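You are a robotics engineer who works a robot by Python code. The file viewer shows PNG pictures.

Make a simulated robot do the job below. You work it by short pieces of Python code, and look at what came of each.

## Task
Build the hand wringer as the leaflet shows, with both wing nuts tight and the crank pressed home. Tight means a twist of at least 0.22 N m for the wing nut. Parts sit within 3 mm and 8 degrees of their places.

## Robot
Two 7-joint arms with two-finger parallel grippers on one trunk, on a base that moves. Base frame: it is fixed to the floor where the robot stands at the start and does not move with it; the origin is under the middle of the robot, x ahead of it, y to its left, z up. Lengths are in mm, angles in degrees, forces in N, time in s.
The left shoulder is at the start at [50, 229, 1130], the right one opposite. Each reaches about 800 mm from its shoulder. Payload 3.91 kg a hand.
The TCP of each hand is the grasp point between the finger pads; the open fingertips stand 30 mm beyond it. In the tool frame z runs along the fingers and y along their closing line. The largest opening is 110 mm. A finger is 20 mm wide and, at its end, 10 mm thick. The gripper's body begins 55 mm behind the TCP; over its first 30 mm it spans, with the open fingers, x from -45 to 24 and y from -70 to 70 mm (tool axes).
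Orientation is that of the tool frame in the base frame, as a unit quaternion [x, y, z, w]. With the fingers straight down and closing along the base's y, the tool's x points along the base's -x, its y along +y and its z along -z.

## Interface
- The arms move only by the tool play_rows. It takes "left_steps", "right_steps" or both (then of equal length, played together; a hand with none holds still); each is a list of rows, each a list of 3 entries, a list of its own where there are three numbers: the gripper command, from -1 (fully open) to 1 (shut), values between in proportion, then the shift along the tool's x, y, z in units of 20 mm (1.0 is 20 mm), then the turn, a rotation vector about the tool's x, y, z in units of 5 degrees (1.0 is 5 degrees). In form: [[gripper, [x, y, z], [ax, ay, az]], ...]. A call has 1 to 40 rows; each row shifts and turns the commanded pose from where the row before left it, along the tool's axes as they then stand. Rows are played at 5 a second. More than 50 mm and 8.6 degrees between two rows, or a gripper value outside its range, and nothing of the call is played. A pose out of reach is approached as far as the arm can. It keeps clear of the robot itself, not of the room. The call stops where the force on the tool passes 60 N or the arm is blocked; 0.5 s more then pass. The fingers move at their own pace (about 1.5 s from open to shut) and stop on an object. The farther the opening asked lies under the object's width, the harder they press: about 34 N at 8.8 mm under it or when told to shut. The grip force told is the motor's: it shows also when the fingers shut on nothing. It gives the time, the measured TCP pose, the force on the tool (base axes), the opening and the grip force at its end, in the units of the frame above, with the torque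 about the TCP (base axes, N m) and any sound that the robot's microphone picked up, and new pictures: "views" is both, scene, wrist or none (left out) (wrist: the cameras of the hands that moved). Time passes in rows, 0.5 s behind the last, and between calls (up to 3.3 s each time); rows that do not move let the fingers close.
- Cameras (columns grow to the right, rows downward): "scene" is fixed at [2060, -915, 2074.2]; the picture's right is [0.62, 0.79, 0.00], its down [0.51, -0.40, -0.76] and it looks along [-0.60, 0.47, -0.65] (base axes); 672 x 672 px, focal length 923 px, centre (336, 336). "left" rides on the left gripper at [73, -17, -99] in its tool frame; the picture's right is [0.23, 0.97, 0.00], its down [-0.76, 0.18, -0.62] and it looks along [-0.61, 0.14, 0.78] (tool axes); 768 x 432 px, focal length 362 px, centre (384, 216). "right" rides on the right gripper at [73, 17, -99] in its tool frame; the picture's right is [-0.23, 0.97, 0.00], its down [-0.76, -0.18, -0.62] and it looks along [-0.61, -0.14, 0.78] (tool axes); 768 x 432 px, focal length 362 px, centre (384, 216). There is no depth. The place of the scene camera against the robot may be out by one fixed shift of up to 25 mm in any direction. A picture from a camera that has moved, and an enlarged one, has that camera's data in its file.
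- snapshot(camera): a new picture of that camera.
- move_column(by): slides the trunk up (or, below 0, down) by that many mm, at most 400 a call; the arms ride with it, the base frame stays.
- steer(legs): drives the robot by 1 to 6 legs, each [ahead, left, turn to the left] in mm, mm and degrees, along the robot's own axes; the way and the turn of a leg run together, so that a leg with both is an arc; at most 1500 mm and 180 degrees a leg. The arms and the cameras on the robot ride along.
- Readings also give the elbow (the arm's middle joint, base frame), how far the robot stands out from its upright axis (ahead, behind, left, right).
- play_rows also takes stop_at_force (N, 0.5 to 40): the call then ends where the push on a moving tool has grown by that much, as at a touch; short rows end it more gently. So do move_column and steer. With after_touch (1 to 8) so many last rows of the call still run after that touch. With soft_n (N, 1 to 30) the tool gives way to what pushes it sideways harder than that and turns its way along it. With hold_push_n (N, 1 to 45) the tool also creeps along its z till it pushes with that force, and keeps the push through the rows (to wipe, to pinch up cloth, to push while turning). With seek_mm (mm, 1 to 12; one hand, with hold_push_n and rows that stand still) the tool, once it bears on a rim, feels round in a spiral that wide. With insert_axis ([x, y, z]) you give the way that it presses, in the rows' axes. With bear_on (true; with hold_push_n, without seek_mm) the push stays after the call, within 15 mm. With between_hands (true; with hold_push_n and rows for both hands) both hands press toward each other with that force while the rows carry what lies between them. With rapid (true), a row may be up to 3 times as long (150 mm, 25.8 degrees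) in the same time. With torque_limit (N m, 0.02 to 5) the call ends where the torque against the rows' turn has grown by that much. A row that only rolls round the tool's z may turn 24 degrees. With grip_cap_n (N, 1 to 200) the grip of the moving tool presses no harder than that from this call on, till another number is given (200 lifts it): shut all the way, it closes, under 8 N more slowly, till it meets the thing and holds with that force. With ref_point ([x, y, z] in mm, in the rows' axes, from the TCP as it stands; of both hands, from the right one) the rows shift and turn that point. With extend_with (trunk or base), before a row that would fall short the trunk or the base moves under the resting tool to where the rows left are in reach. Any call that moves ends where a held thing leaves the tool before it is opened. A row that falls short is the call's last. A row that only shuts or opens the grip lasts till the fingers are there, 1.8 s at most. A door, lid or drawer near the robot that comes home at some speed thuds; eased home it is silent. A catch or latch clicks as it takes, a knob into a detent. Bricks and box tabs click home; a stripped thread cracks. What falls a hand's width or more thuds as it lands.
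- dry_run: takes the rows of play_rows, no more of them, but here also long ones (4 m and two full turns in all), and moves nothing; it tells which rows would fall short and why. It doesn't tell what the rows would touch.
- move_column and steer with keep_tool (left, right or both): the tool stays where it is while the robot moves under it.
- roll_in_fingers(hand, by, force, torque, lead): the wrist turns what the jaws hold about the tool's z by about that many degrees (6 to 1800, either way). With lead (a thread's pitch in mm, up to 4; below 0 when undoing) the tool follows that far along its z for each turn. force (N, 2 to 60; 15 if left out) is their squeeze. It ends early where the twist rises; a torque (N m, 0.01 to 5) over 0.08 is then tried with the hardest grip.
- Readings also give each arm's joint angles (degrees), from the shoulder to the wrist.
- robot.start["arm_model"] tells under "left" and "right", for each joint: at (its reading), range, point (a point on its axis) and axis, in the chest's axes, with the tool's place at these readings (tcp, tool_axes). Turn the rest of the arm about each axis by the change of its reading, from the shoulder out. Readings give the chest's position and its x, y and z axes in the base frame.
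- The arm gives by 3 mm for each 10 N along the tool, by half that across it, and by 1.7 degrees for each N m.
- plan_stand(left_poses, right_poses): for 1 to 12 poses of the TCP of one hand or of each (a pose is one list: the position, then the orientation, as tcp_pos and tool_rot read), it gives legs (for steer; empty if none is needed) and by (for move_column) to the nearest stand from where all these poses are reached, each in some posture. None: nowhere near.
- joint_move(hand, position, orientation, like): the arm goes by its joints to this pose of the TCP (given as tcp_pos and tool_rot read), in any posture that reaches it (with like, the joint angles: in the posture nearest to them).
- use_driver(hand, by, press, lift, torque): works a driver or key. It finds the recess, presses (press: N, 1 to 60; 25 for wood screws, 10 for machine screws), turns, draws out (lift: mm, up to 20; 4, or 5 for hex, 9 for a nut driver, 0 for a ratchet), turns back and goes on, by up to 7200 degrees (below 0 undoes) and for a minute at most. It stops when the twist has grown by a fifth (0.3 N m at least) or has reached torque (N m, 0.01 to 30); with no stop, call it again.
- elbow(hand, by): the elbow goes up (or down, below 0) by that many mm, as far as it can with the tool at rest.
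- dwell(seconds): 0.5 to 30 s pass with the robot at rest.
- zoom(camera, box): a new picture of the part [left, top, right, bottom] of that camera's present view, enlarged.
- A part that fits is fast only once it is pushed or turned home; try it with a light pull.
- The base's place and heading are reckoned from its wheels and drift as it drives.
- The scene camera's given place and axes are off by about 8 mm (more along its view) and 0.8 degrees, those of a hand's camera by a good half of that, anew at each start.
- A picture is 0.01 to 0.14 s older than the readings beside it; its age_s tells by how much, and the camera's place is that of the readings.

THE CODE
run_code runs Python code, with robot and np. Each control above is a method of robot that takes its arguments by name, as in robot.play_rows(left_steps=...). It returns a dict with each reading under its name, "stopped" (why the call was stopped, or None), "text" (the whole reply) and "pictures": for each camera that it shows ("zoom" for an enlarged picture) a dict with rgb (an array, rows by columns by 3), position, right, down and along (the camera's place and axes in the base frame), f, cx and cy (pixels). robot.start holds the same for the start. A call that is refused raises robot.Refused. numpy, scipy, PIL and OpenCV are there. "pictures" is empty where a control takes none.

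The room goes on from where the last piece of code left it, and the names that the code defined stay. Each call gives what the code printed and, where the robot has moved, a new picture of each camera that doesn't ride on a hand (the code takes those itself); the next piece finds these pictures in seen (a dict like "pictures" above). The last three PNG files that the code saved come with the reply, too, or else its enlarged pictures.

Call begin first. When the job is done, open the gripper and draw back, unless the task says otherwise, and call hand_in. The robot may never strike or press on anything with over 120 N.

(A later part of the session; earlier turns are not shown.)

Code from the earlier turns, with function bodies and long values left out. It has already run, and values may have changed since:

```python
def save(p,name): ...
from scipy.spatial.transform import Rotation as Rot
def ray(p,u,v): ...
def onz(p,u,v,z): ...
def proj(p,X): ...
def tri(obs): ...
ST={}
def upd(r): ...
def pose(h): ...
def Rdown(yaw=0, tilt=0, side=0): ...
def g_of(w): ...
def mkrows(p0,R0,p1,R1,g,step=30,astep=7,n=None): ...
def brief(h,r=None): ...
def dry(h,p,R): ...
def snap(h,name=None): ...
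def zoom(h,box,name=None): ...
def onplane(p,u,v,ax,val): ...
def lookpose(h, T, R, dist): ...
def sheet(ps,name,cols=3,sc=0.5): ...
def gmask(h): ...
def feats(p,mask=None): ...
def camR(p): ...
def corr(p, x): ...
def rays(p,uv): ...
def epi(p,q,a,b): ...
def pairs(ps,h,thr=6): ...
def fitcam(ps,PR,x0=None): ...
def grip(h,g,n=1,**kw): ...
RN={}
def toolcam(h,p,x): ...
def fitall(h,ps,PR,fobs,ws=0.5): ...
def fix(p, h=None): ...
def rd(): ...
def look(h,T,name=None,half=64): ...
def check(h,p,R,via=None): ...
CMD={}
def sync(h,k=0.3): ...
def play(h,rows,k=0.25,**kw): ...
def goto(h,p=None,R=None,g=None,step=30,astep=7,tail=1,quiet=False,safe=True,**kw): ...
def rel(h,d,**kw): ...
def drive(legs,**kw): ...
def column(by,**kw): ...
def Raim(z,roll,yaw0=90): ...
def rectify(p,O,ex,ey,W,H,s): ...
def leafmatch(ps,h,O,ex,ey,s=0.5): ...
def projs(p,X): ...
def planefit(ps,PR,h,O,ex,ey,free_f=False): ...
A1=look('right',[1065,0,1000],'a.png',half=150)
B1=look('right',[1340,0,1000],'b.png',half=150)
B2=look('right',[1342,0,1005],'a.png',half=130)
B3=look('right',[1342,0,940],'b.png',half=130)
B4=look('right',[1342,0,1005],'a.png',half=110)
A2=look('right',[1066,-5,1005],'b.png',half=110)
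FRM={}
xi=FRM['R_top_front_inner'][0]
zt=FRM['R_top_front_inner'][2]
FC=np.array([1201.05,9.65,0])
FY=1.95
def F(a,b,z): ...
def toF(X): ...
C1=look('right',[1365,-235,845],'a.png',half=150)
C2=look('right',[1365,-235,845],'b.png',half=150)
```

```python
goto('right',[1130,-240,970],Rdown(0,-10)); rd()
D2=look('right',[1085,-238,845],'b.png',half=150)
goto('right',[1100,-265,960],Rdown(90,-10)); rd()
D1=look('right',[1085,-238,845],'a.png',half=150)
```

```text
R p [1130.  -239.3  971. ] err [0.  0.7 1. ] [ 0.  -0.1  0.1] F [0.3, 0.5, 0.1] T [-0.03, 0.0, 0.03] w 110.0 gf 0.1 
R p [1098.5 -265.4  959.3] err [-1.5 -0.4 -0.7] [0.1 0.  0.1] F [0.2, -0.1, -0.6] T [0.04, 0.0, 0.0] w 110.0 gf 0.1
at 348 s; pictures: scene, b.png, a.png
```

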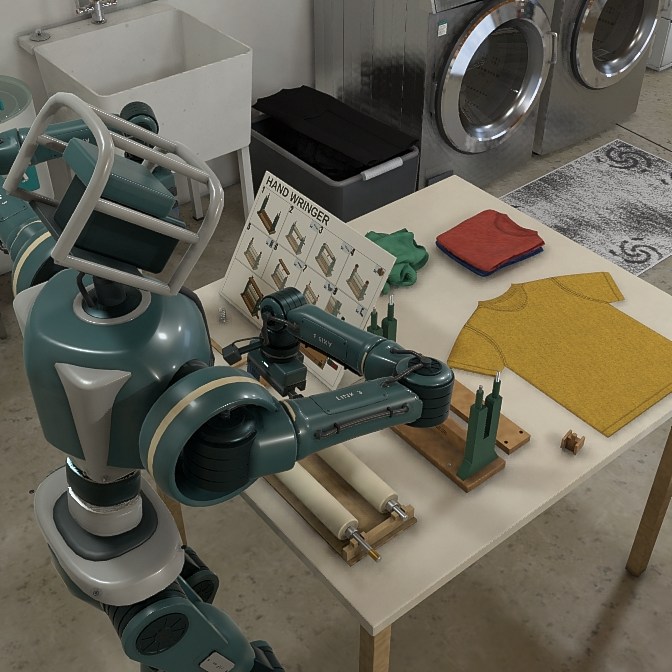

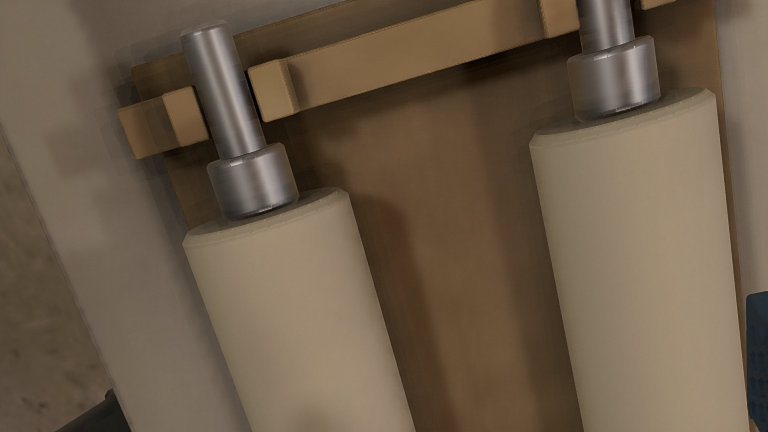

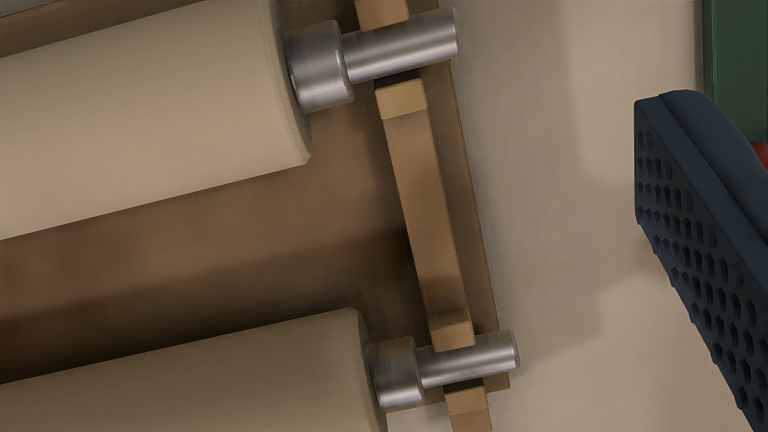

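```python
RO={}
for n,obs in dict(l_tipR=[(C1,233,122),(C2,304,330)],l_brass=[(C1,313,102.5),(C2,285,266.5)],l_colR=[(C1,479,58),(C2,234.5,110)],l_tipL=[(D1,456.5,31),(D2,204,29)],l_colL=[(D1,346,60),(D2,245.5,155)],
  u_tipR=[(C1,448,384),(C2,606,132)],u_colR=[(C1,541,365),(C2,593,17)],u_colL=[(D1,419,370),(D2,610,49)]).items():
    RO[n],e=tri(obs); print(n,RO[n],e)
def dia(p,a,b,X):
    o,da=ray(p,*a); o,db=ray(p,*b); return 2*np.linalg.norm(X-o)*np.sin(np.arccos(da@db)/2)
print('shaft',dia(C1,(307,80),(319,125),RO['l_brass']),'collar',dia(D1,(338,20),(355,100),RO['l_colL']),'body',dia(D2,(183,242),(348,192),RO['l_colL']+[16,0,0]))
for k in 'lu':
    a,b=RO[k+'_colL'],RO[k+'_colR']; print(k,'len',np.linalg.norm(b-a),'c',(a+b)/2,'yaw',np.degrees(np.arctan2(*(b-a)[[1,0]])))
print(onz(D1,516,349,RO['u_colL'][2]))
```

```text
l_tipR [1398.37 -264.57  833.99] [[0.9, -0.9], [0.7, 0.9]]
l_brass [1377.19 -264.94  835.27] [[-0.6, 0.6], [-0.5, -0.6]]
l_colR [1333.95 -266.69  833.92] [[1.1, -1.0], [1.0, 1.1]]
l_tipL [1059.68 -276.12  833.29] [[0.3, -0.1], [0.1, 0.3]]
l_colL [1087.44 -275.13  832.92] [[-0.9, 0.2], [-0.3, -1.0]]
u_tipR [1358.72 -176.44  834.91] [[0.1, -0.2], [0.2, 0.2]]
u_colR [1330.93 -176.65  833.57] [[0.7, -0.6], [0.7, 0.9]]
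u_colL [1084.33 -184.8   833.33] [[-0.0, 0.0], [-0.0, -0.1]]
shaft 11.365090922784592 collar 19.281124438549476 body 43.77863982156172
l len 246.6579864779346 c [1210.7  -270.91  833.42] yaw 1.9598884387539348
u len 246.726035787669 c [1207.63 -180.73  833.45] yaw 1.8915936020825985
[1056.06 -186.04  833.33]
at 348 s; pictures: none, as the robot has not moved
```

```python
cl=(RO['l_colL']+RO['l_colR'])/2
RG=Rdown(FY)
goto('right',[1200,-260,960],Rdown(45),g=g_of(64))
goto('right',[cl[0],cl[1],915],RG,tail=2); rd()
V=look('right',cl,'a.png',half=200)
print(proj(V,cl+[0,22,0]),proj(V,cl+[0,-22,0]),ST['right_joint angles'],ST['right_elbow'])
```

```text
R p [1200.1 -259.9  960. ] err [0.1 0.1 0. ] [0.2 0.1 0.2] F [-0.3, -0.3, -0.2] T [-0.03, -0.04, 0.0] w 64.3 gf 0.1 
R p [1212.  -271.1  914.8] err [ 1.3 -0.2 -0.2] [-0.1 -0.  -0.1] F [0.6, -0.7, 0.4] T [0.0, 0.01, 0.02] w 64.3 gf 0.0 
[465.57 200.49] [305.36 230.23] [73.5, 31.6, -99.6, 128.8, -112.5, 85.0, 7.2] [1508.5, -242.4, 1138.4]
at 352 s; pictures: scene, a.png
```

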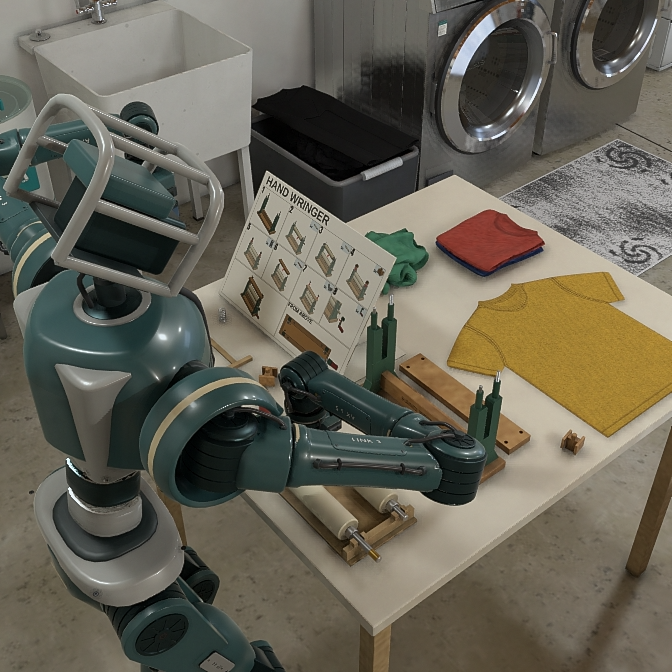

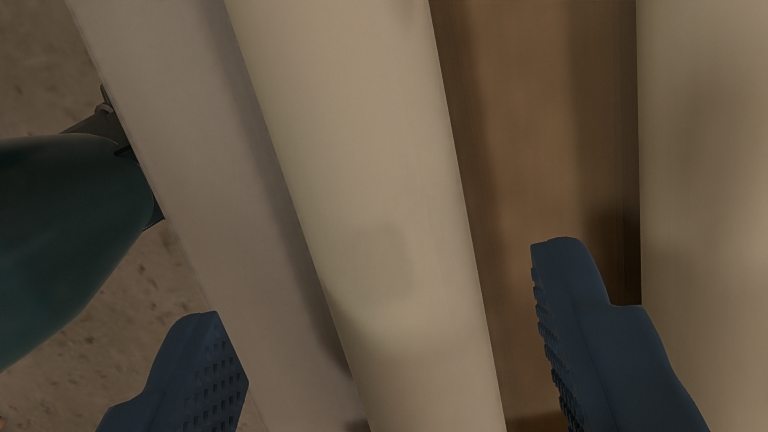

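```python
CAMM={'left':np.array([72.9,-16.8,-98.2]),'right':np.array([73.2,16.9,-99.0])}
def best(h):
    rd(); p,R=pose(h); c=robot.snapshot(camera=h)['pictures'][h]
    R2=camR(c)*RN[h].inv(); Rm=R*Rot.from_rotvec(0.5*(R.inv()*R2).as_rotvec())
    p2=np.array(c['position'])-Rm.apply(CAMM[h])
    return (p+p2)/2,Rm
goto('right',[cl[0],cl[1],847],RG,step=8,stop_at_force=6,tail=2)
r=grip('right',1,8,grip_cap_n=200); brief('right')
gp,gR=best('right'); print(gp,np.degrees((gR*RG.inv()).as_rotvec()))
rel('right',[0,0,25],step=4,tail=3); print(rd()['right_force'],ST['right_ft_torque'])
rel('right',[0,0,45],step=10)
z=zoom('scene',[300,470,420,590],'a.png')
```

```text
R p [1212.2 -271.8  846.6] err [ 1.5 -0.9 -0.4] [0.  0.  0.2] F [0.2, -0.3, 0.3] T [-0.01, 0.01, 0.02] w 64.3 gf 0.1 
right p [1212.1 -271.3  846.7] z [-0.0, 0.004, -1.0] y [-0.036, 0.999, 0.004] F [2.0, 2.2, -0.2] T [0.04, 0.03, 0.04] w 43.4 gf 34.3 | stop: None
[1211.74 -270.99  846.78] [ 0.22 -0.01  0.11]
R p [1210.8 -271.   873.6] err [-0.5  0.2  1.7] [-0.1 -0.  -0.1] F [0.2, 0.0, -6.7] T [0.02, 0.0, -0.02] w 43.4 gf 34.0 
[0.8, 0.6, -7.1] [0.01, -0.01, -0.02]
R p [1210.6 -271.9  917.7] err [-0.6 -0.8  0.4] [-0.  -0.1 -0.1] F [0.8, 0.3, -6.8] T [0.02, 0.0, 0.01] w 43.4 gf 33.7
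at 362 s; pictures: scene, a.png
```

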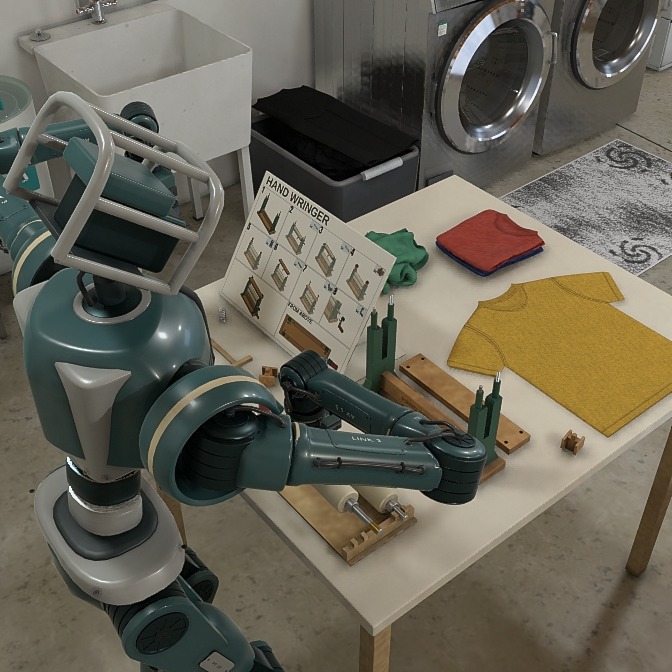

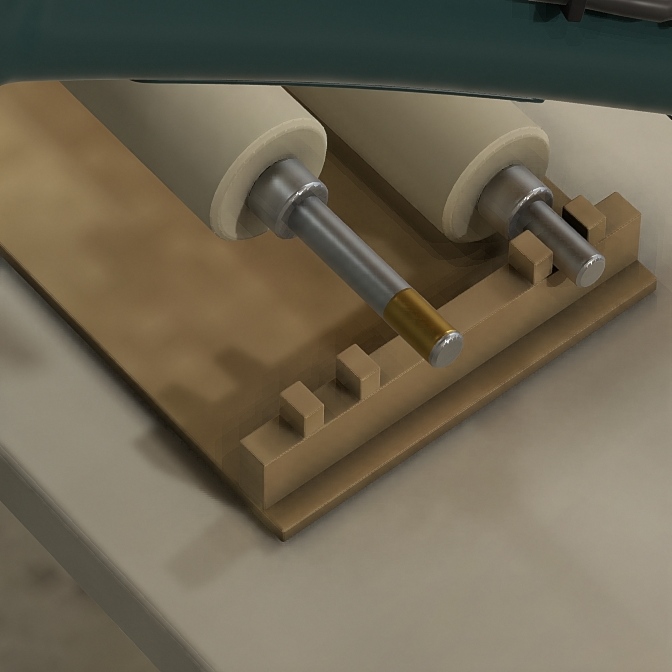

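```python
offR=gp-cl; print(offR)
goto('right',[1205,-200,1000],RG,step=20)
goto('right',[1203,-130,1085],RG,step=20)
goto('right',F(0,0,1072)+offR,RG,step=20)
goto('right',F(0,0,1002)+offR,RG,step=6,stop_at_force=4,tail=2)
goto('left',[900,-180,1140],Rdown(90),g=-1)
goto('left',[1030,-110,1110],Rdown(80,-5)); rd()
V=look('left',F(-130,0,990),'a.png',half=80)
S=snap('scene'); u,v=proj(S,F(135,0,990)); z=zoom('scene',[u-45,v-50,u+55,v+50],'b.png')
```

```text
[ 1.04 -0.08 13.36]
R p [1204.4 -199.1 1000.6] err [-0.6  0.9  0.6] [ 0.  -0.1 -0. ] F [0.0, -0.3, -7.1] T [0.0, -0.01, -0.04] w 43.4 gf 34.4 
R p [1203.2 -128.4 1083.5] err [ 0.2  1.6 -1.5] [ 0.  -0.1 -0. ] F [0.1, 0.4, -6.8] T [0.01, -0.01, -0.02] w 43.4 gf 33.8 
R p [1202.2    9.7 1084.6] err [ 0.1  0.1 -0.8] [0.  0.  0.2] F [0.2, 0.2, -6.9] T [0.02, 0.02, -0.01] w 43.4 gf 33.4 
R p [1202.6   10.4 1014.8] err [ 0.5  0.8 -0.6] [-0.1 -0.   0.1] F [0.4, 0.4, -7.2] T [-0.01, 0.01, 0.02] w 43.4 gf 34.0 
L p [ 899.7 -179.3 1139.4] err [-0.3  0.7 -0.6] [ 0.2 -0.2  0.2] F [-0.1, 0.3, 0.9] T [0.03, 0.04, -0.01] w 110.0 gf 0.1 
L p [1030.  -110.9 1110. ] err [ 0.  -0.9  0. ] [-0.2  0.1  0. ] F [0.2, 0.4, -0.4] T [0.02, -0.04, 0.01] w 110.0 gf 0.2
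at 375 s; pictures: scene, a.png, b.png
```

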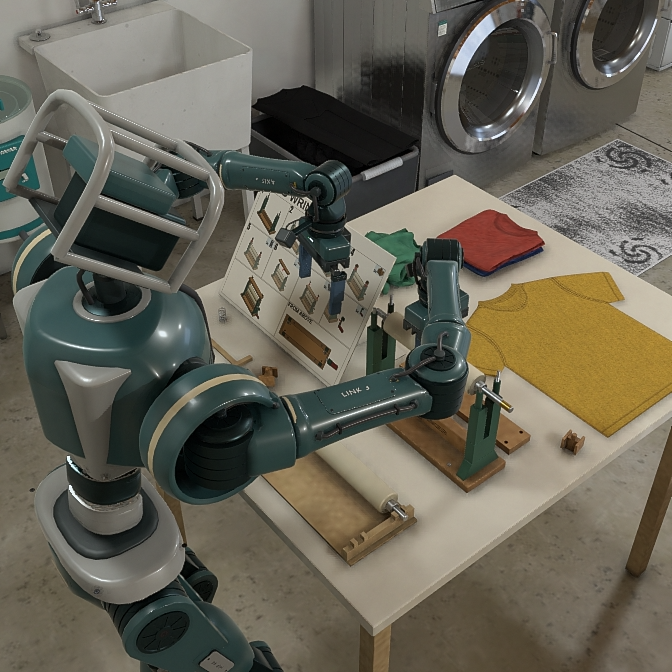

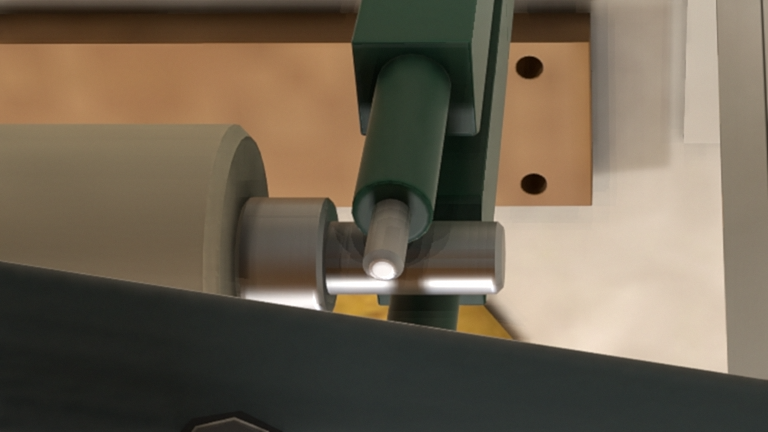

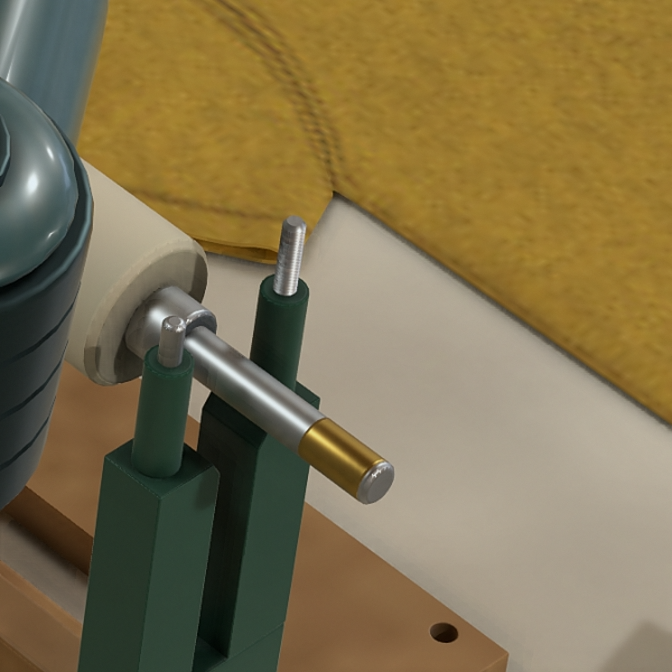

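```python
print('pin pred',proj(V,FRM['pinL']),'seen 382,270',toF(onz(V,382,270,1028)))
print('collar',toF(onz(V,331,257,1001.5)),'tip',toF(onz(V,501,257,1001.5)))
print('upright inner',toF(onz(V,352,42,979)),toF(onz(V,471,42,979)))
goto('right',F(0,0,975)+offR,RG,step=2,stop_at_force=4,tail=2)
V=look('left',F(-130,0,975),'a.png',half=80)
```

```text
pin pred [377.36 268.55] seen 382,270 [-135.31  -20.26 1028.  ]
collar [-122.66   -0.77 1001.5 ] tip [-150.48   -0.77 1001.5 ]
upright inner [-125.49  -28.23  979.  ] [-145.19  -28.31  979.  ]
R p [1202.5    9.4  988.3] err [ 0.4 -0.2 -0.1] [-0.1 -0.   0.1] F [0.0, 0.0, -7.6] T [-0.01, 0.03, -0.03] w 43.4 gf 34.1
at 379 s; pictures: scene, a.png
```

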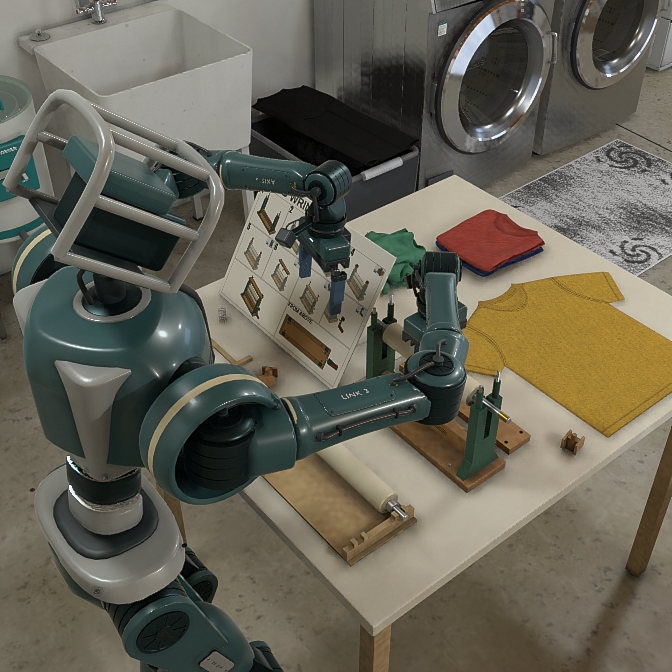

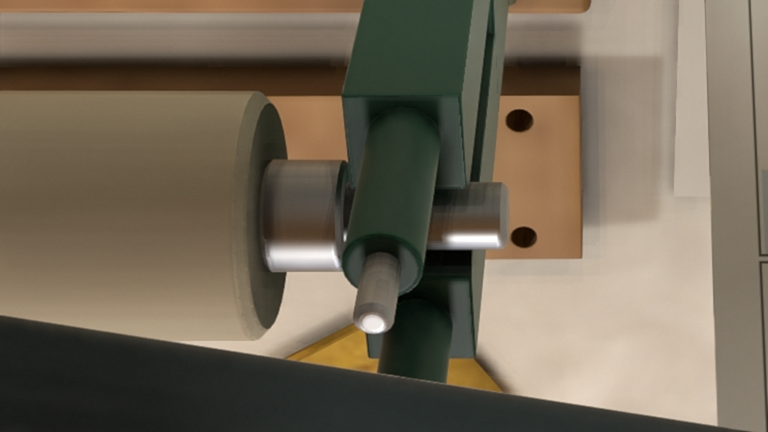

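```python
goto('right',F(-0.7,0,912)+offR,RG,step=4,stop_at_force=5,tail=1)
if not ST['stopped']: goto('right',F(-0.7,0,896)+offR,RG,step=1,stop_at_force=5,tail=1)
print(rd()['right_force'],toF(pose('right')[0]-offR))
S=snap('scene'); u,v=proj(S,F(135,0,910)); z=zoom('scene',[u-45,v-50,u+55,v+50],'b.png')
```

```text
R p [1200.2    9.3  925.7] err [-1.2 -0.2  0.3] [-0.1 -0.1  0.1] F [0.1, 0.3, -6.8] T [0.0, 0.02, -0.02] w 43.4 gf 33.9 
R p [1200.6    9.7  918.4] err [-0.8  0.2  9. ] [-0.1 -0.   0.1] F [0.3, 0.5, -5.0] T [-0.02, -0.01, 0.07] w 43.4 gf 34.1 STOP: stopped in row 13 (right hand): the force on the tool changed by as much as was asked; the
[-0.3, -0.5, -5.4] [ -1.48   0.18 905.04]
at 386 s; pictures: scene, b.png
```

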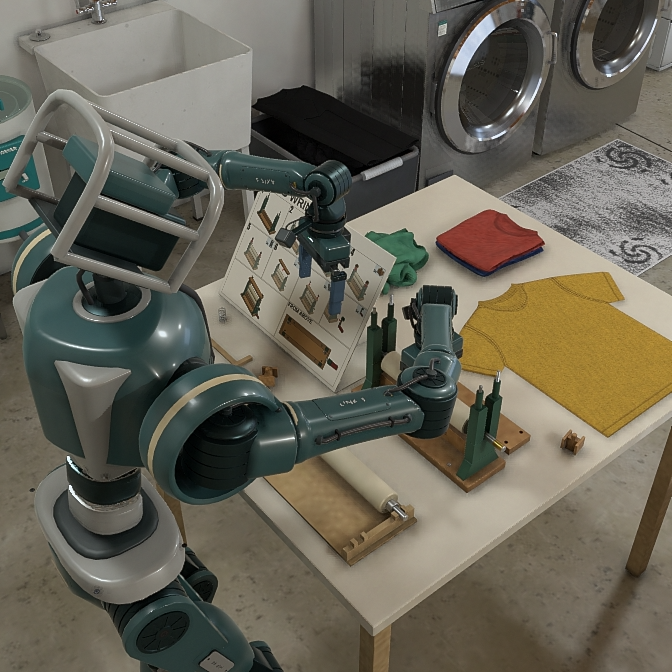

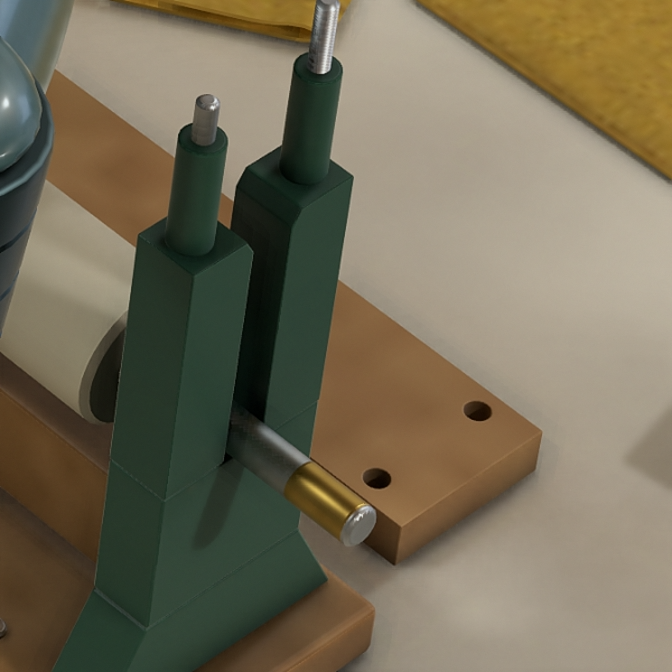

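```python
rel('right',[0,0,-0.8],tail=2)
grip('right',g_of(50),3); grip('right',g_of(64),3)
goto('right',F(0,0,1080),RG,step=15,stop_at_force=6)
cu=(RO['u_colL']+RO['u_colR'])/2
goto('right',[1205,-150,1080],RG)
goto('right',[cu[0],cu[1],915],RG,tail=2); rd()
V=look('right',cu,'a.png',half=200)
print(proj(V,cu+[0,22,0]),proj(V,cu+[0,-22,0]))
z=zoom('scene',[340,290,540,490],'b.png')
```

```text
R p [1200.6    9.7  918.4] err [0.  0.  0.8] [0. 0. 0.] F [0.5, -1.1, -2.1] T [0.01, -0.02, 0.02] w 43.4 gf 33.6 
R p [1199.8    9.4 1078.5] err [-1.2 -0.2 -1.5] [-0.1  0.1  0.1] F [-0.1, 0.0, -0.2] T [0.0, 0.0, 0.02] w 64.4 gf 0.0 
R p [1204.4 -151.  1079.2] err [-0.6 -1.  -0.8] [-0.1 -0.   0.1] F [-0.5, 0.4, -0.3] T [-0.03, 0.03, 0.0] w 64.4 gf 0.0 
R p [1206.4 -179.2  914.4] err [-1.2  1.5 -0.6] [-0.1 -0.1  0.1] F [-0.1, -0.3, 0.0] T [0.02, -0.02, 0.0] w 64.4 gf 0.1 
[463.99 201.33] [304.9  230.73]
at 401 s; pictures: scene, a.png, b.png
```

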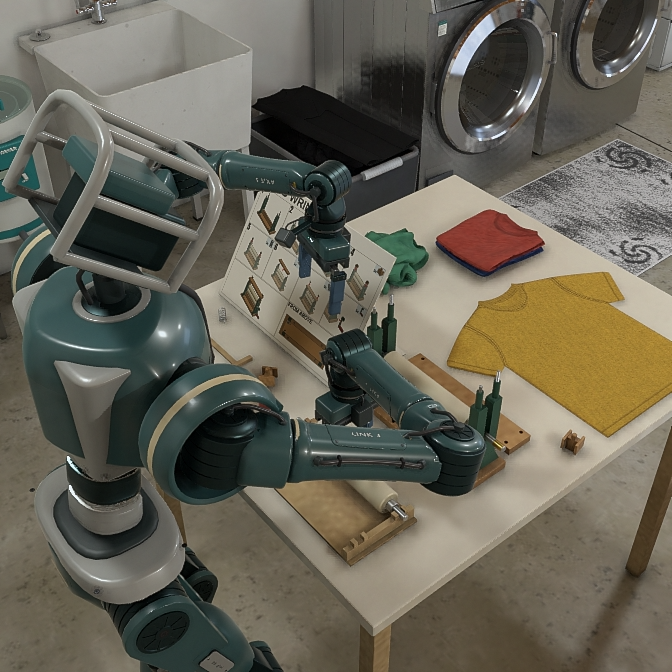

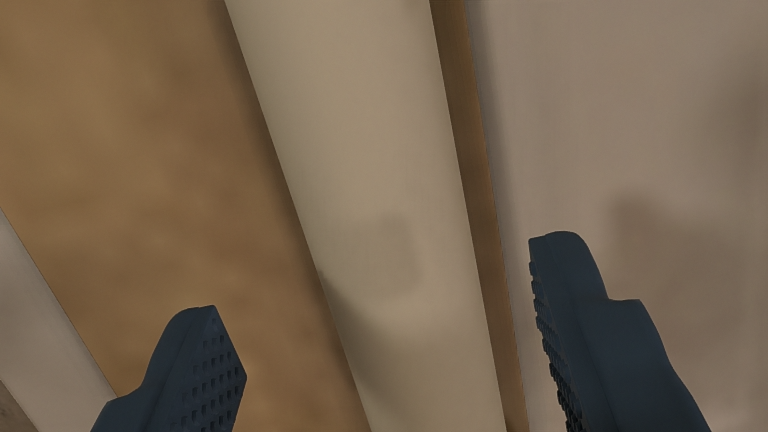

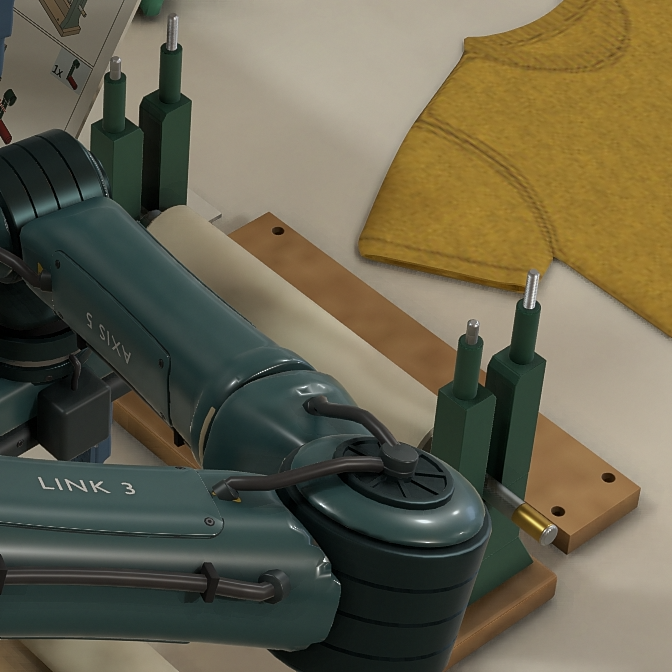

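```python
goto('right',[cu[0],cu[1],847],RG,step=8,stop_at_force=6,tail=2)
r=grip('right',1,8); brief('right')
gp,gR=best('right'); offR=gp-cu; print(offR,np.degrees((gR*RG.inv()).as_rotvec()))
rel('right',[0,0,25],step=4,tail=3); print(rd()['right_force'],ST['right_ft_torque'])
goto('right',[1205,-170,1000],RG,step=20)
goto('right',[1203,-130,1085],RG,step=20)
goto('right',F(-0.5,0,1072)+offR,RG,step=20)
goto('right',F(-0.5,0,1002)+offR,RG,step=6,stop_at_force=4,tail=2); rd()
V=look('left',F(-130,0,990),'a.png',half=80)
S=snap('scene'); u,v=proj(S,F(135,0,990)); z=zoom('scene',[u-45,v-50,u+55,v+50],'b.png')
```

```text
R p [1207.6 -180.6  846.1] err [-0.   0.1 -0.9] [-0.1 -0.   0.1] F [0.3, -0.8, 0.0] T [0.01, 0.0, -0.01] w 64.4 gf 0.1 
right p [1207.5 -180.3  846.2] z [-0.0, 0.002, -1.0] y [-0.03, 1.0, 0.002] F [-2.1, 1.8, 0.0] T [0.0, -0.06, -0.01] w 43.1 gf 33.8 | stop: None
[-0.52  0.36 12.94] [ 0.14 -0.02 -0.2 ]
R p [1207.7 -181.3  872.2] err [ 0.1 -0.7  0.6] [-0.  -0.  -0.2] F [-0.9, -0.1, -6.7] T [0.0, 0.01, 0.01] w 43.1 gf 33.5 
[0.4, -0.2, -7.3] [-0.04, 0.06, -0.05]
R p [1205.2 -168.7  999.8] err [ 0.2  1.3 -0.2] [ 0.   0.  -0.2] F [-0.2, -0.9, -7.3] T [0.02, 0.0, 0.01] w 43.1 gf 33.5 
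R p [1204.  -130.1 1083.6] err [ 1.  -0.1 -1.4] [-0.2 -0.6  0.1] F [2.4, -1.3, -10.4] T [-0.05, -0.25, 0.17] w 43.1 gf 33.5 
R p [1200.3   10.1 1085.3] err [0.3 0.1 0.4] [ 0.  -0.1 -0.2] F [-0.5, -0.7, -7.0] T [0.02, 0.03, 0.01] w 43.1 gf 33.9 
R p [1200.6   10.6 1014.6] err [ 0.6  0.6 -0.3] [ 0.  -0.1 -0.2] F [0.2, 0.1, -7.6] T [-0.02, 0.03, 0.04] w 43.1 gf 33.7
at 419 s; pictures: scene, a.png, b.png
```

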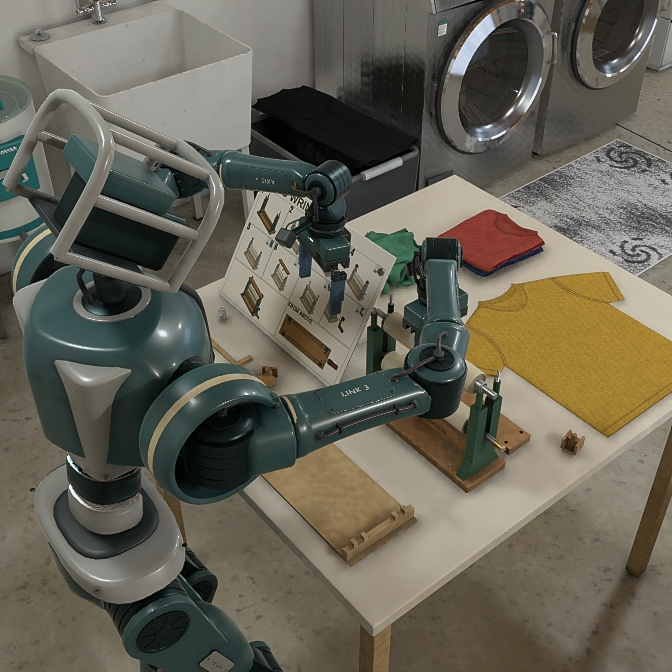

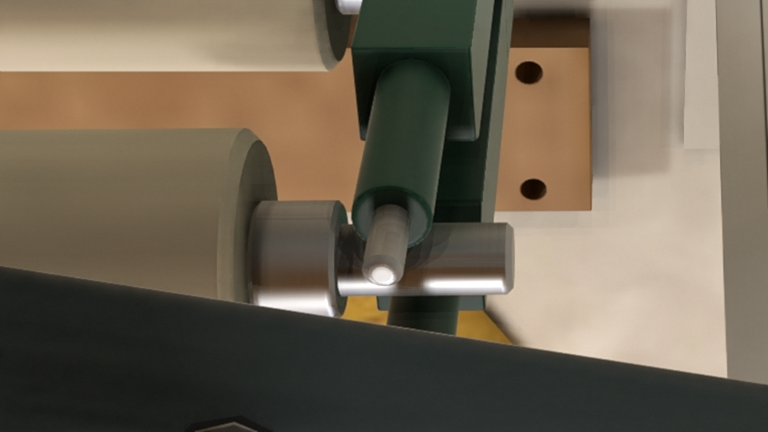

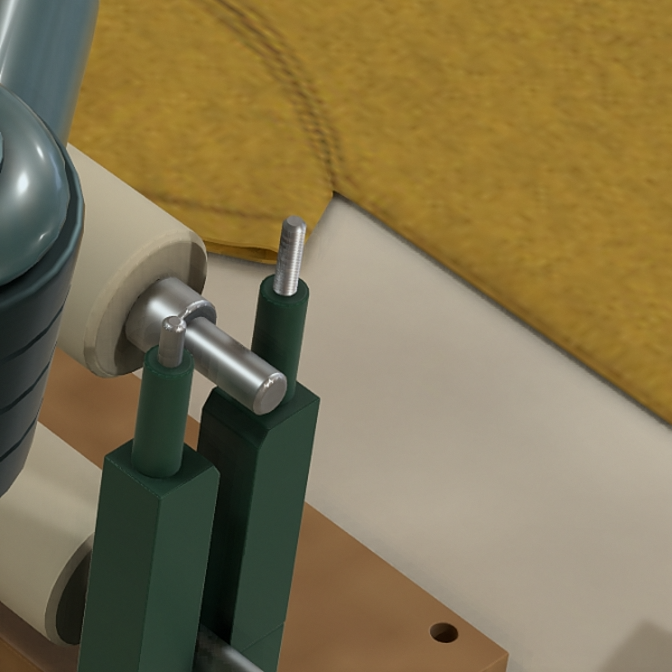

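```python
print('pin',toF(onz(V,381,274,1028)))
print('collar',toF(onz(V,341,259,1001.5)),'tip',toF(onz(V,510,258,1001.5)))
print('at y=0: tip',toF(onplane(V,510,258,1,F(-150,0,0)[1])))
print('upright inner',toF(onz(V,352,47,979)),toF(onz(V,471,47,979)))
# scene: relative to the right pin and stud
d=(np.array([173,323])+[294,221])/2-(proj(z,FRM['pinR'])+proj(z,FRM['studR']))/2
print('scene offset',d,'right tip pred',proj(z,F(150.5,0,1001.5))+d,'seen 270,394')
```

```text
pin [-135.16  -19.51 1028.  ]
collar [-124.32   -0.47 1001.5 ] tip [-151.97   -0.68 1001.5 ]
at y=0: tip [-151.91    0.06 1000.59]
upright inner [-125.47  -27.32  979.  ] [-145.19  -27.39  979.  ]
scene offset [-93.07  58.71] right tip pred [266.41 399.61] seen 270,394
at 419 s; pictures: none, as the robot has not moved
```

```python
goto('right',F(0,0.3,975)+offR,RG,step=2,stop_at_force=4,tail=1)
if not ST['stopped']: goto('right',F(0,0,957)+offR,RG,step=3,stop_at_force=5,tail=1)
if not ST['stopped']: goto('right',F(0,0,942)+offR,RG,step=1,stop_at_force=5,tail=1)
print(rd()['right_force'],toF(pose('right')[0]-offR))
S=snap('scene'); u,v=proj(S,F(135,0,940)); z=zoom('scene',[u-55,v-45,u+45,v+55],'b.png')
V=look('left',F(-130,0,955),'a.png',half=80)
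```

```text
R p [1199.8    9.2  989.3] err [-0.7 -1.1  1.4] [ 0.  -0.1 -0.2] F [-0.5, 0.2, -7.0] T [-0.01, 0.02, 0.01] w 43.1 gf 34.0 
R p [1199.6    9.8  969.6] err [-0.9 -0.2 -0.3] [ 0.  -0.1 -0.2] F [-0.2, 0.0, -7.2] T [-0.01, 0.0, 0.0] w 43.1 gf 34.2 
R p [1199.6   11.3  961.8] err [-0.9  1.3  6.9] [-0.   0.5 -0.2] F [0.4, -0.6, -5.3] T [-0.02, 0.05, -0.01] w 43.1 gf 33.6 STOP: stopped in row 12 (right hand): the force on the tool changed by as much as was asked; the
[2.0, 0.4, -3.8] [ -1.21   0.43 950.56]
at 428 s; pictures: scene, b.png, a.png
```

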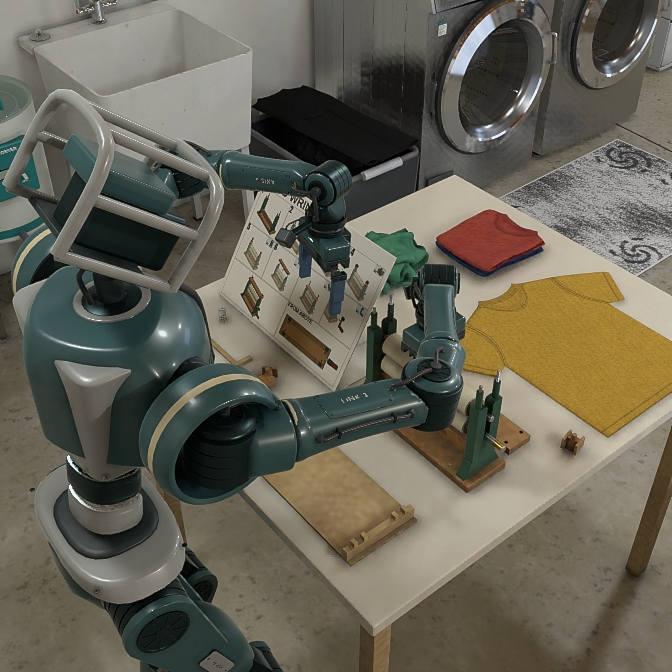

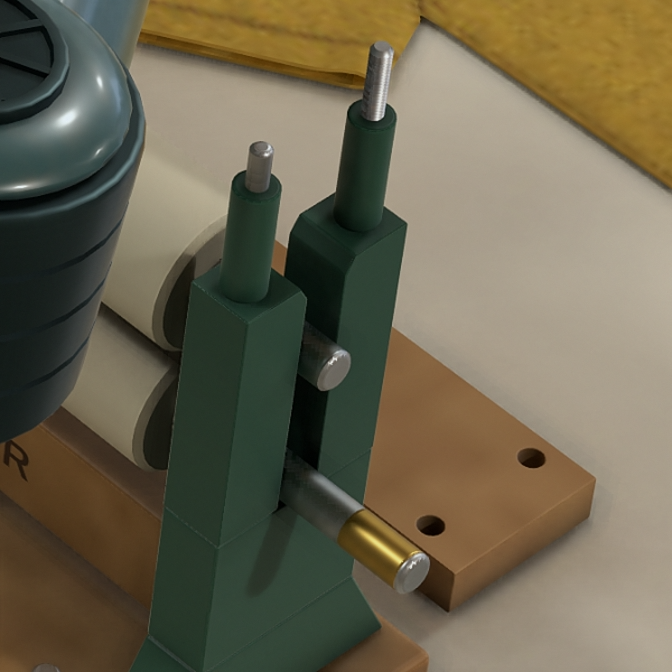

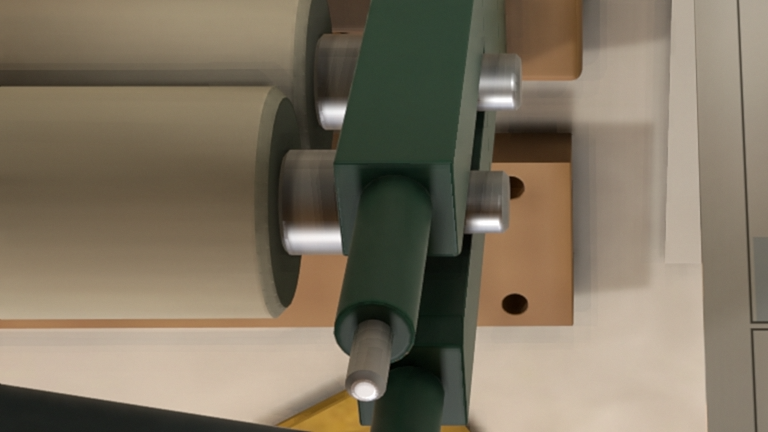

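```python
rel('right',[0,0,-0.8],tail=2)
grip('right',g_of(50),3); grip('right',g_of(64),3)
goto('right',F(0,0,1100),RG,step=15,stop_at_force=6)
goto('right',[1400,-150,1130],RG)
goto('left',[930,-200,1050],Rdown(90))
b1=np.array([910,-160,820.])
goto('left',[910,-190,910],Rdown(90)); rd()
V1=look('left',b1,'a.png',half=80)
goto('left',[950,-190,920],Rdown(150)); rd()
V2=look('left',b1,'b.png',half=80)
```

```text
R p [1199.4   10.6  963.1] err [-0.2 -0.7  2.1] [0. 0. 0.] F [1.3, 0.7, -3.9] T [-0.02, 0.3, 0.0] w 43.1 gf 33.6 
R p [1200.3    9.4 1101.1] err [-0.8 -0.2  1.1] [ 0.  -0.1  0.1] F [-0.7, -0.2, -0.1] T [0.04, 0.03, -0.02] w 64.5 gf 0.1 
R p [1399.9 -149.7 1130.2] err [-0.1  0.3  0.2] [ 0.  -0.2  0.1] F [0.2, 0.2, 0.5] T [0.01, 0.02, -0.02] w 64.5 gf 0.1 
L p [ 928.4 -199.8 1050.9] err [-1.6  0.2  0.9] [-0.3 -0.2 -0.2] F [-0.1, -0.2, -0.4] T [-0.03, -0.01, 0.01] w 110.0 gf 0.0 
L p [ 908.9 -190.4  909.9] err [-1.1 -0.4 -0.1] [-0.3 -0.2 -0.2] F [0.6, -0.2, -0.4] T [0.0, 0.02, 0.02] w 110.0 gf 0.1 
L p [ 950.3 -191.1  921.1] err [ 0.3 -1.1  1.1] [ 0.   0.1 -0. ] F [-0.6, 0.5, -0.4] T [-0.01, 0.0, 0.03] w 110.0 gf 0.1
at 445 s; pictures: scene, a.png, b.png
```

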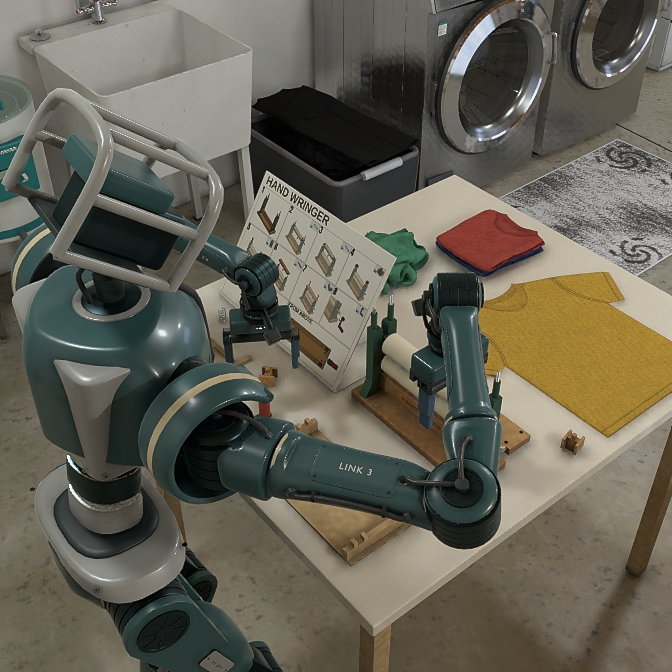

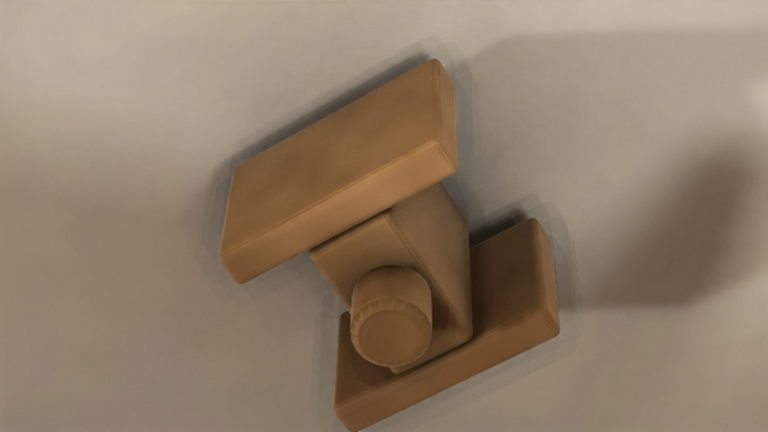

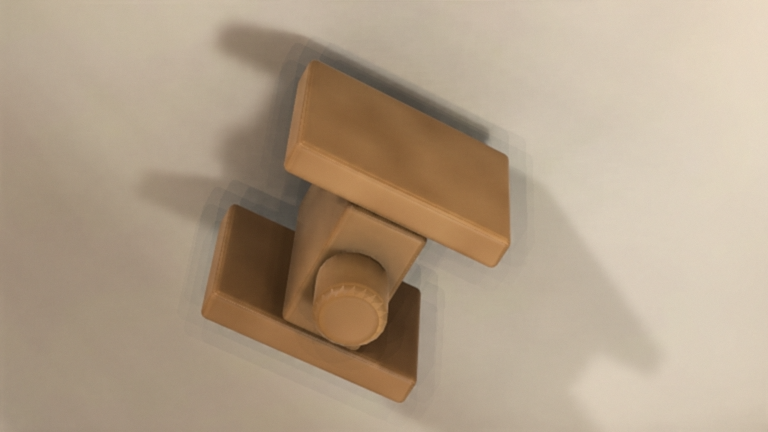

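```python
BK={}
for n,obs in dict(peg=[(V1,391,336),(V2,350,320)],n_ol=[(V1,219,258),(V2,299,141)],n_or=[(V1,437,140),(V2,511,240)],n_ir=[(V1,458,171),(V2,493,268)],n_il=[(V1,240,285),(V2,283,168)],
   f_or=[(V1,561,334),(V2,402,404)],f_ir=[(V1,545,310),(V2,417,381)],f_il=[(V1,334,409),(V2,214,291)],n_bl=[(V1,233,167),(V2,314,59)],n_br=[(V1,436,57),(V2,509,155)],
   web_nr=[(V1,389,212),(V2,427,240)],web_nl=[(V1,310,252),(V2,352,205)]).items():
    BK[n],e=tri(obs); print(n,BK[n],e)
a=BK['n_ol']-BK['n_or']; print('flange width',np.linalg.norm(a),'yaw',np.degrees(np.arctan2(a[1],a[0])))
a=BK['f_or']-BK['n_or']; print('outer',np.linalg.norm(a),'yaw',np.degrees(np.arctan2(a[1],a[0])))
print('inner',np.linalg.norm(BK['f_ir']-BK['n_ir']),'web',np.linalg.norm(BK['web_nr']-BK['web_nl']),'peg dia',dia(V1,(350,325),(433,325),BK['peg']))
zz=BK['n_or'][2]
for V,pts in [(V1,[(219,258),(437,140),(561,334)]),(V2,[(299,141),(511,240),(402,404),(201,315)])]:
    q=[onz(V,u,v,zz) for u,v in pts]; print(q,[np.degrees(np.arctan2(*(q[i+1]-q[i])[[1,0]])) for i in range(len(q)-1)])
```

```text
peg [ 907.81 -155.59  840.87] [[-0.3, -0.8], [-0.4, 0.7]]
n_ol [ 929.64 -155.91  831.18] [[-0.6, -1.8], [-1.0, 1.5]]
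n_or [ 907.29 -177.41  831.2 ] [[-0.9, -2.8], [-1.5, 2.1]]
n_ir [ 903.87 -173.95  831.25] [[-0.5, -1.6], [-0.8, 1.2]]
n_il [ 926.48 -152.5   830.97] [[-0.5, -1.4], [-0.8, 1.2]]
f_or [ 885.83 -154.87  831.68] [[-0.4, -1.2], [-0.6, 0.9]]
f_ir [ 888.86 -158.02  831.59] [[-0.9, -2.9], [-1.4, 2.2]]
f_il [ 911.43 -136.6   831.05] [[-0.3, -0.9], [-0.5, 0.8]]
n_bl [ 929.81 -156.31  808.76] [[-0.1, -0.3], [-0.2, 0.3]]
n_br [ 907.21 -177.43  808.5 ] [[-0.5, -1.8], [-1.0, 1.3]]
web_nr [ 910.69 -166.82  831.25] [[-0.6, -1.9], [-1.0, 1.5]]
web_nl [ 918.88 -159.26  831.4 ] [[-0.4, -1.1], [-0.6, 0.9]]
flange width 31.013082548184936 yaw 43.89474045111255
outer 31.12535122085353 yaw 133.58840465229062
inner 21.89215767916535 web 11.150522099862343 peg dia 9.956200169339237
[array([ 929.52, -155.68,  831.2 ]), array([ 907.11, -177.08,  831.2 ]), array([ 885.62, -154.42,  831.2 ])] [np.float64(-136.3187030095799), np.float64(133.46087718154325)]
[array([ 929.81, -156.12,  831.2 ]), array([ 907.54, -177.69,  831.2 ]), array([ 885.61, -154.86,  831.2 ]), array([ 908.46, -133.52,  831.2 ])] [np.float64(-135.9060247302178), np.float64(133.84889819158028), np.float64(43.053514686027086)]
at 445 s; pictures: none, as the robot has not moved
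```

```python
cb=np.array([907.7,-155.6,831.2])
Rb=Rdown(223.7)
goto('left',[cb[0],cb[1],920],Rb,g=g_of(52))
goto('left',[cb[0],cb[1],880],Rb,step=15,tail=2); rd(); print(ST['left_joint angles'],ST['left_elbow'])
V=look('left',cb,'a.png',half=100); print(proj(V,BK['peg']))
```

```text
L p [ 907.6 -154.8  920.3] err [-0.1  0.8  0.3] [0.1 0.1 0.3] F [0.0, -0.2, 0.5] T [0.01, 0.0, 0.01] w 51.5 gf 0.1 
L p [ 909.  -156.5  879.6] err [ 1.3 -0.9 -0.4] [0.1 0.1 0.1] F [0.2, 0.3, 0.1] T [0.0, 0.01, 0.01] w 51.5 gf 0.0 
[60.9, 53.7, -82.7, 111.6, -112.1, 81.3, 12.5] [664.0, -328.0, 1122.6]
[385.65 254.  ]
at 450 s; pictures: scene, a.png
```

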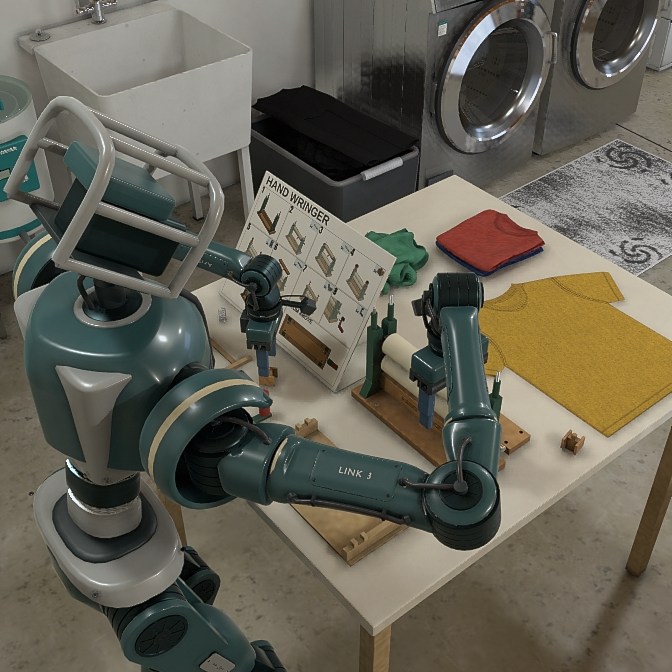

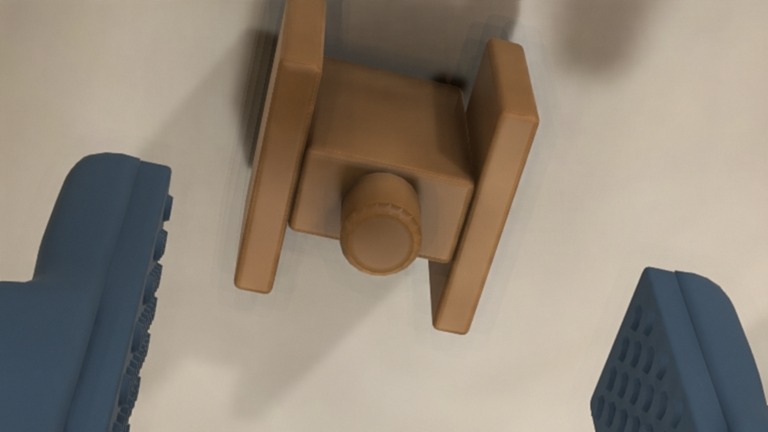

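```python
pg,e=tri([(V1,391,336),(V2,350,320),(V,381,243)]); print(pg,e)
goto('left',[pg[0],pg[1],848],Rb,step=6,stop_at_force=4,tail=2)
r=grip('left',1,8,grip_cap_n=20); brief('left')
gp,gR=best('left'); print(gp)
rel('left',[0,0,50],step=8,tail=2); rd()
V=look('left',CMD['left'][0]-[0,0,18],'a.png',half=100)
```

```text
[ 907.51 -154.94  839.69] [[1.1, -1.4], [-3.7, -1.6], [-0.5, 3.2]]
L p [ 907.9 -155.4  848.7] err [ 0.4 -0.5  0.7] [0.1 0.1 0.1] F [0.0, 0.5, -0.1] T [0.01, 0.0, -0.03] w 51.5 gf 0.1 
left p [ 907.9 -155.4  848.8] z [-0.003, 0.001, -1.0] y [0.692, -0.722, -0.003] F [-0.3, 0.3, 0.7] T [0.0, 0.0, 0.01] w 31.3 gf 19.4 | stop: None
[ 907.64 -155.36  847.83]
L p [ 907.8 -155.7  896.9] err [ 0.1 -0.6 -1.4] [0.  0.1 0.1] F [-0.1, 0.1, -1.2] T [0.01, 0.0, 0.01] w 31.3 gf 20.3
at 457 s; pictures: scene, a.png
```

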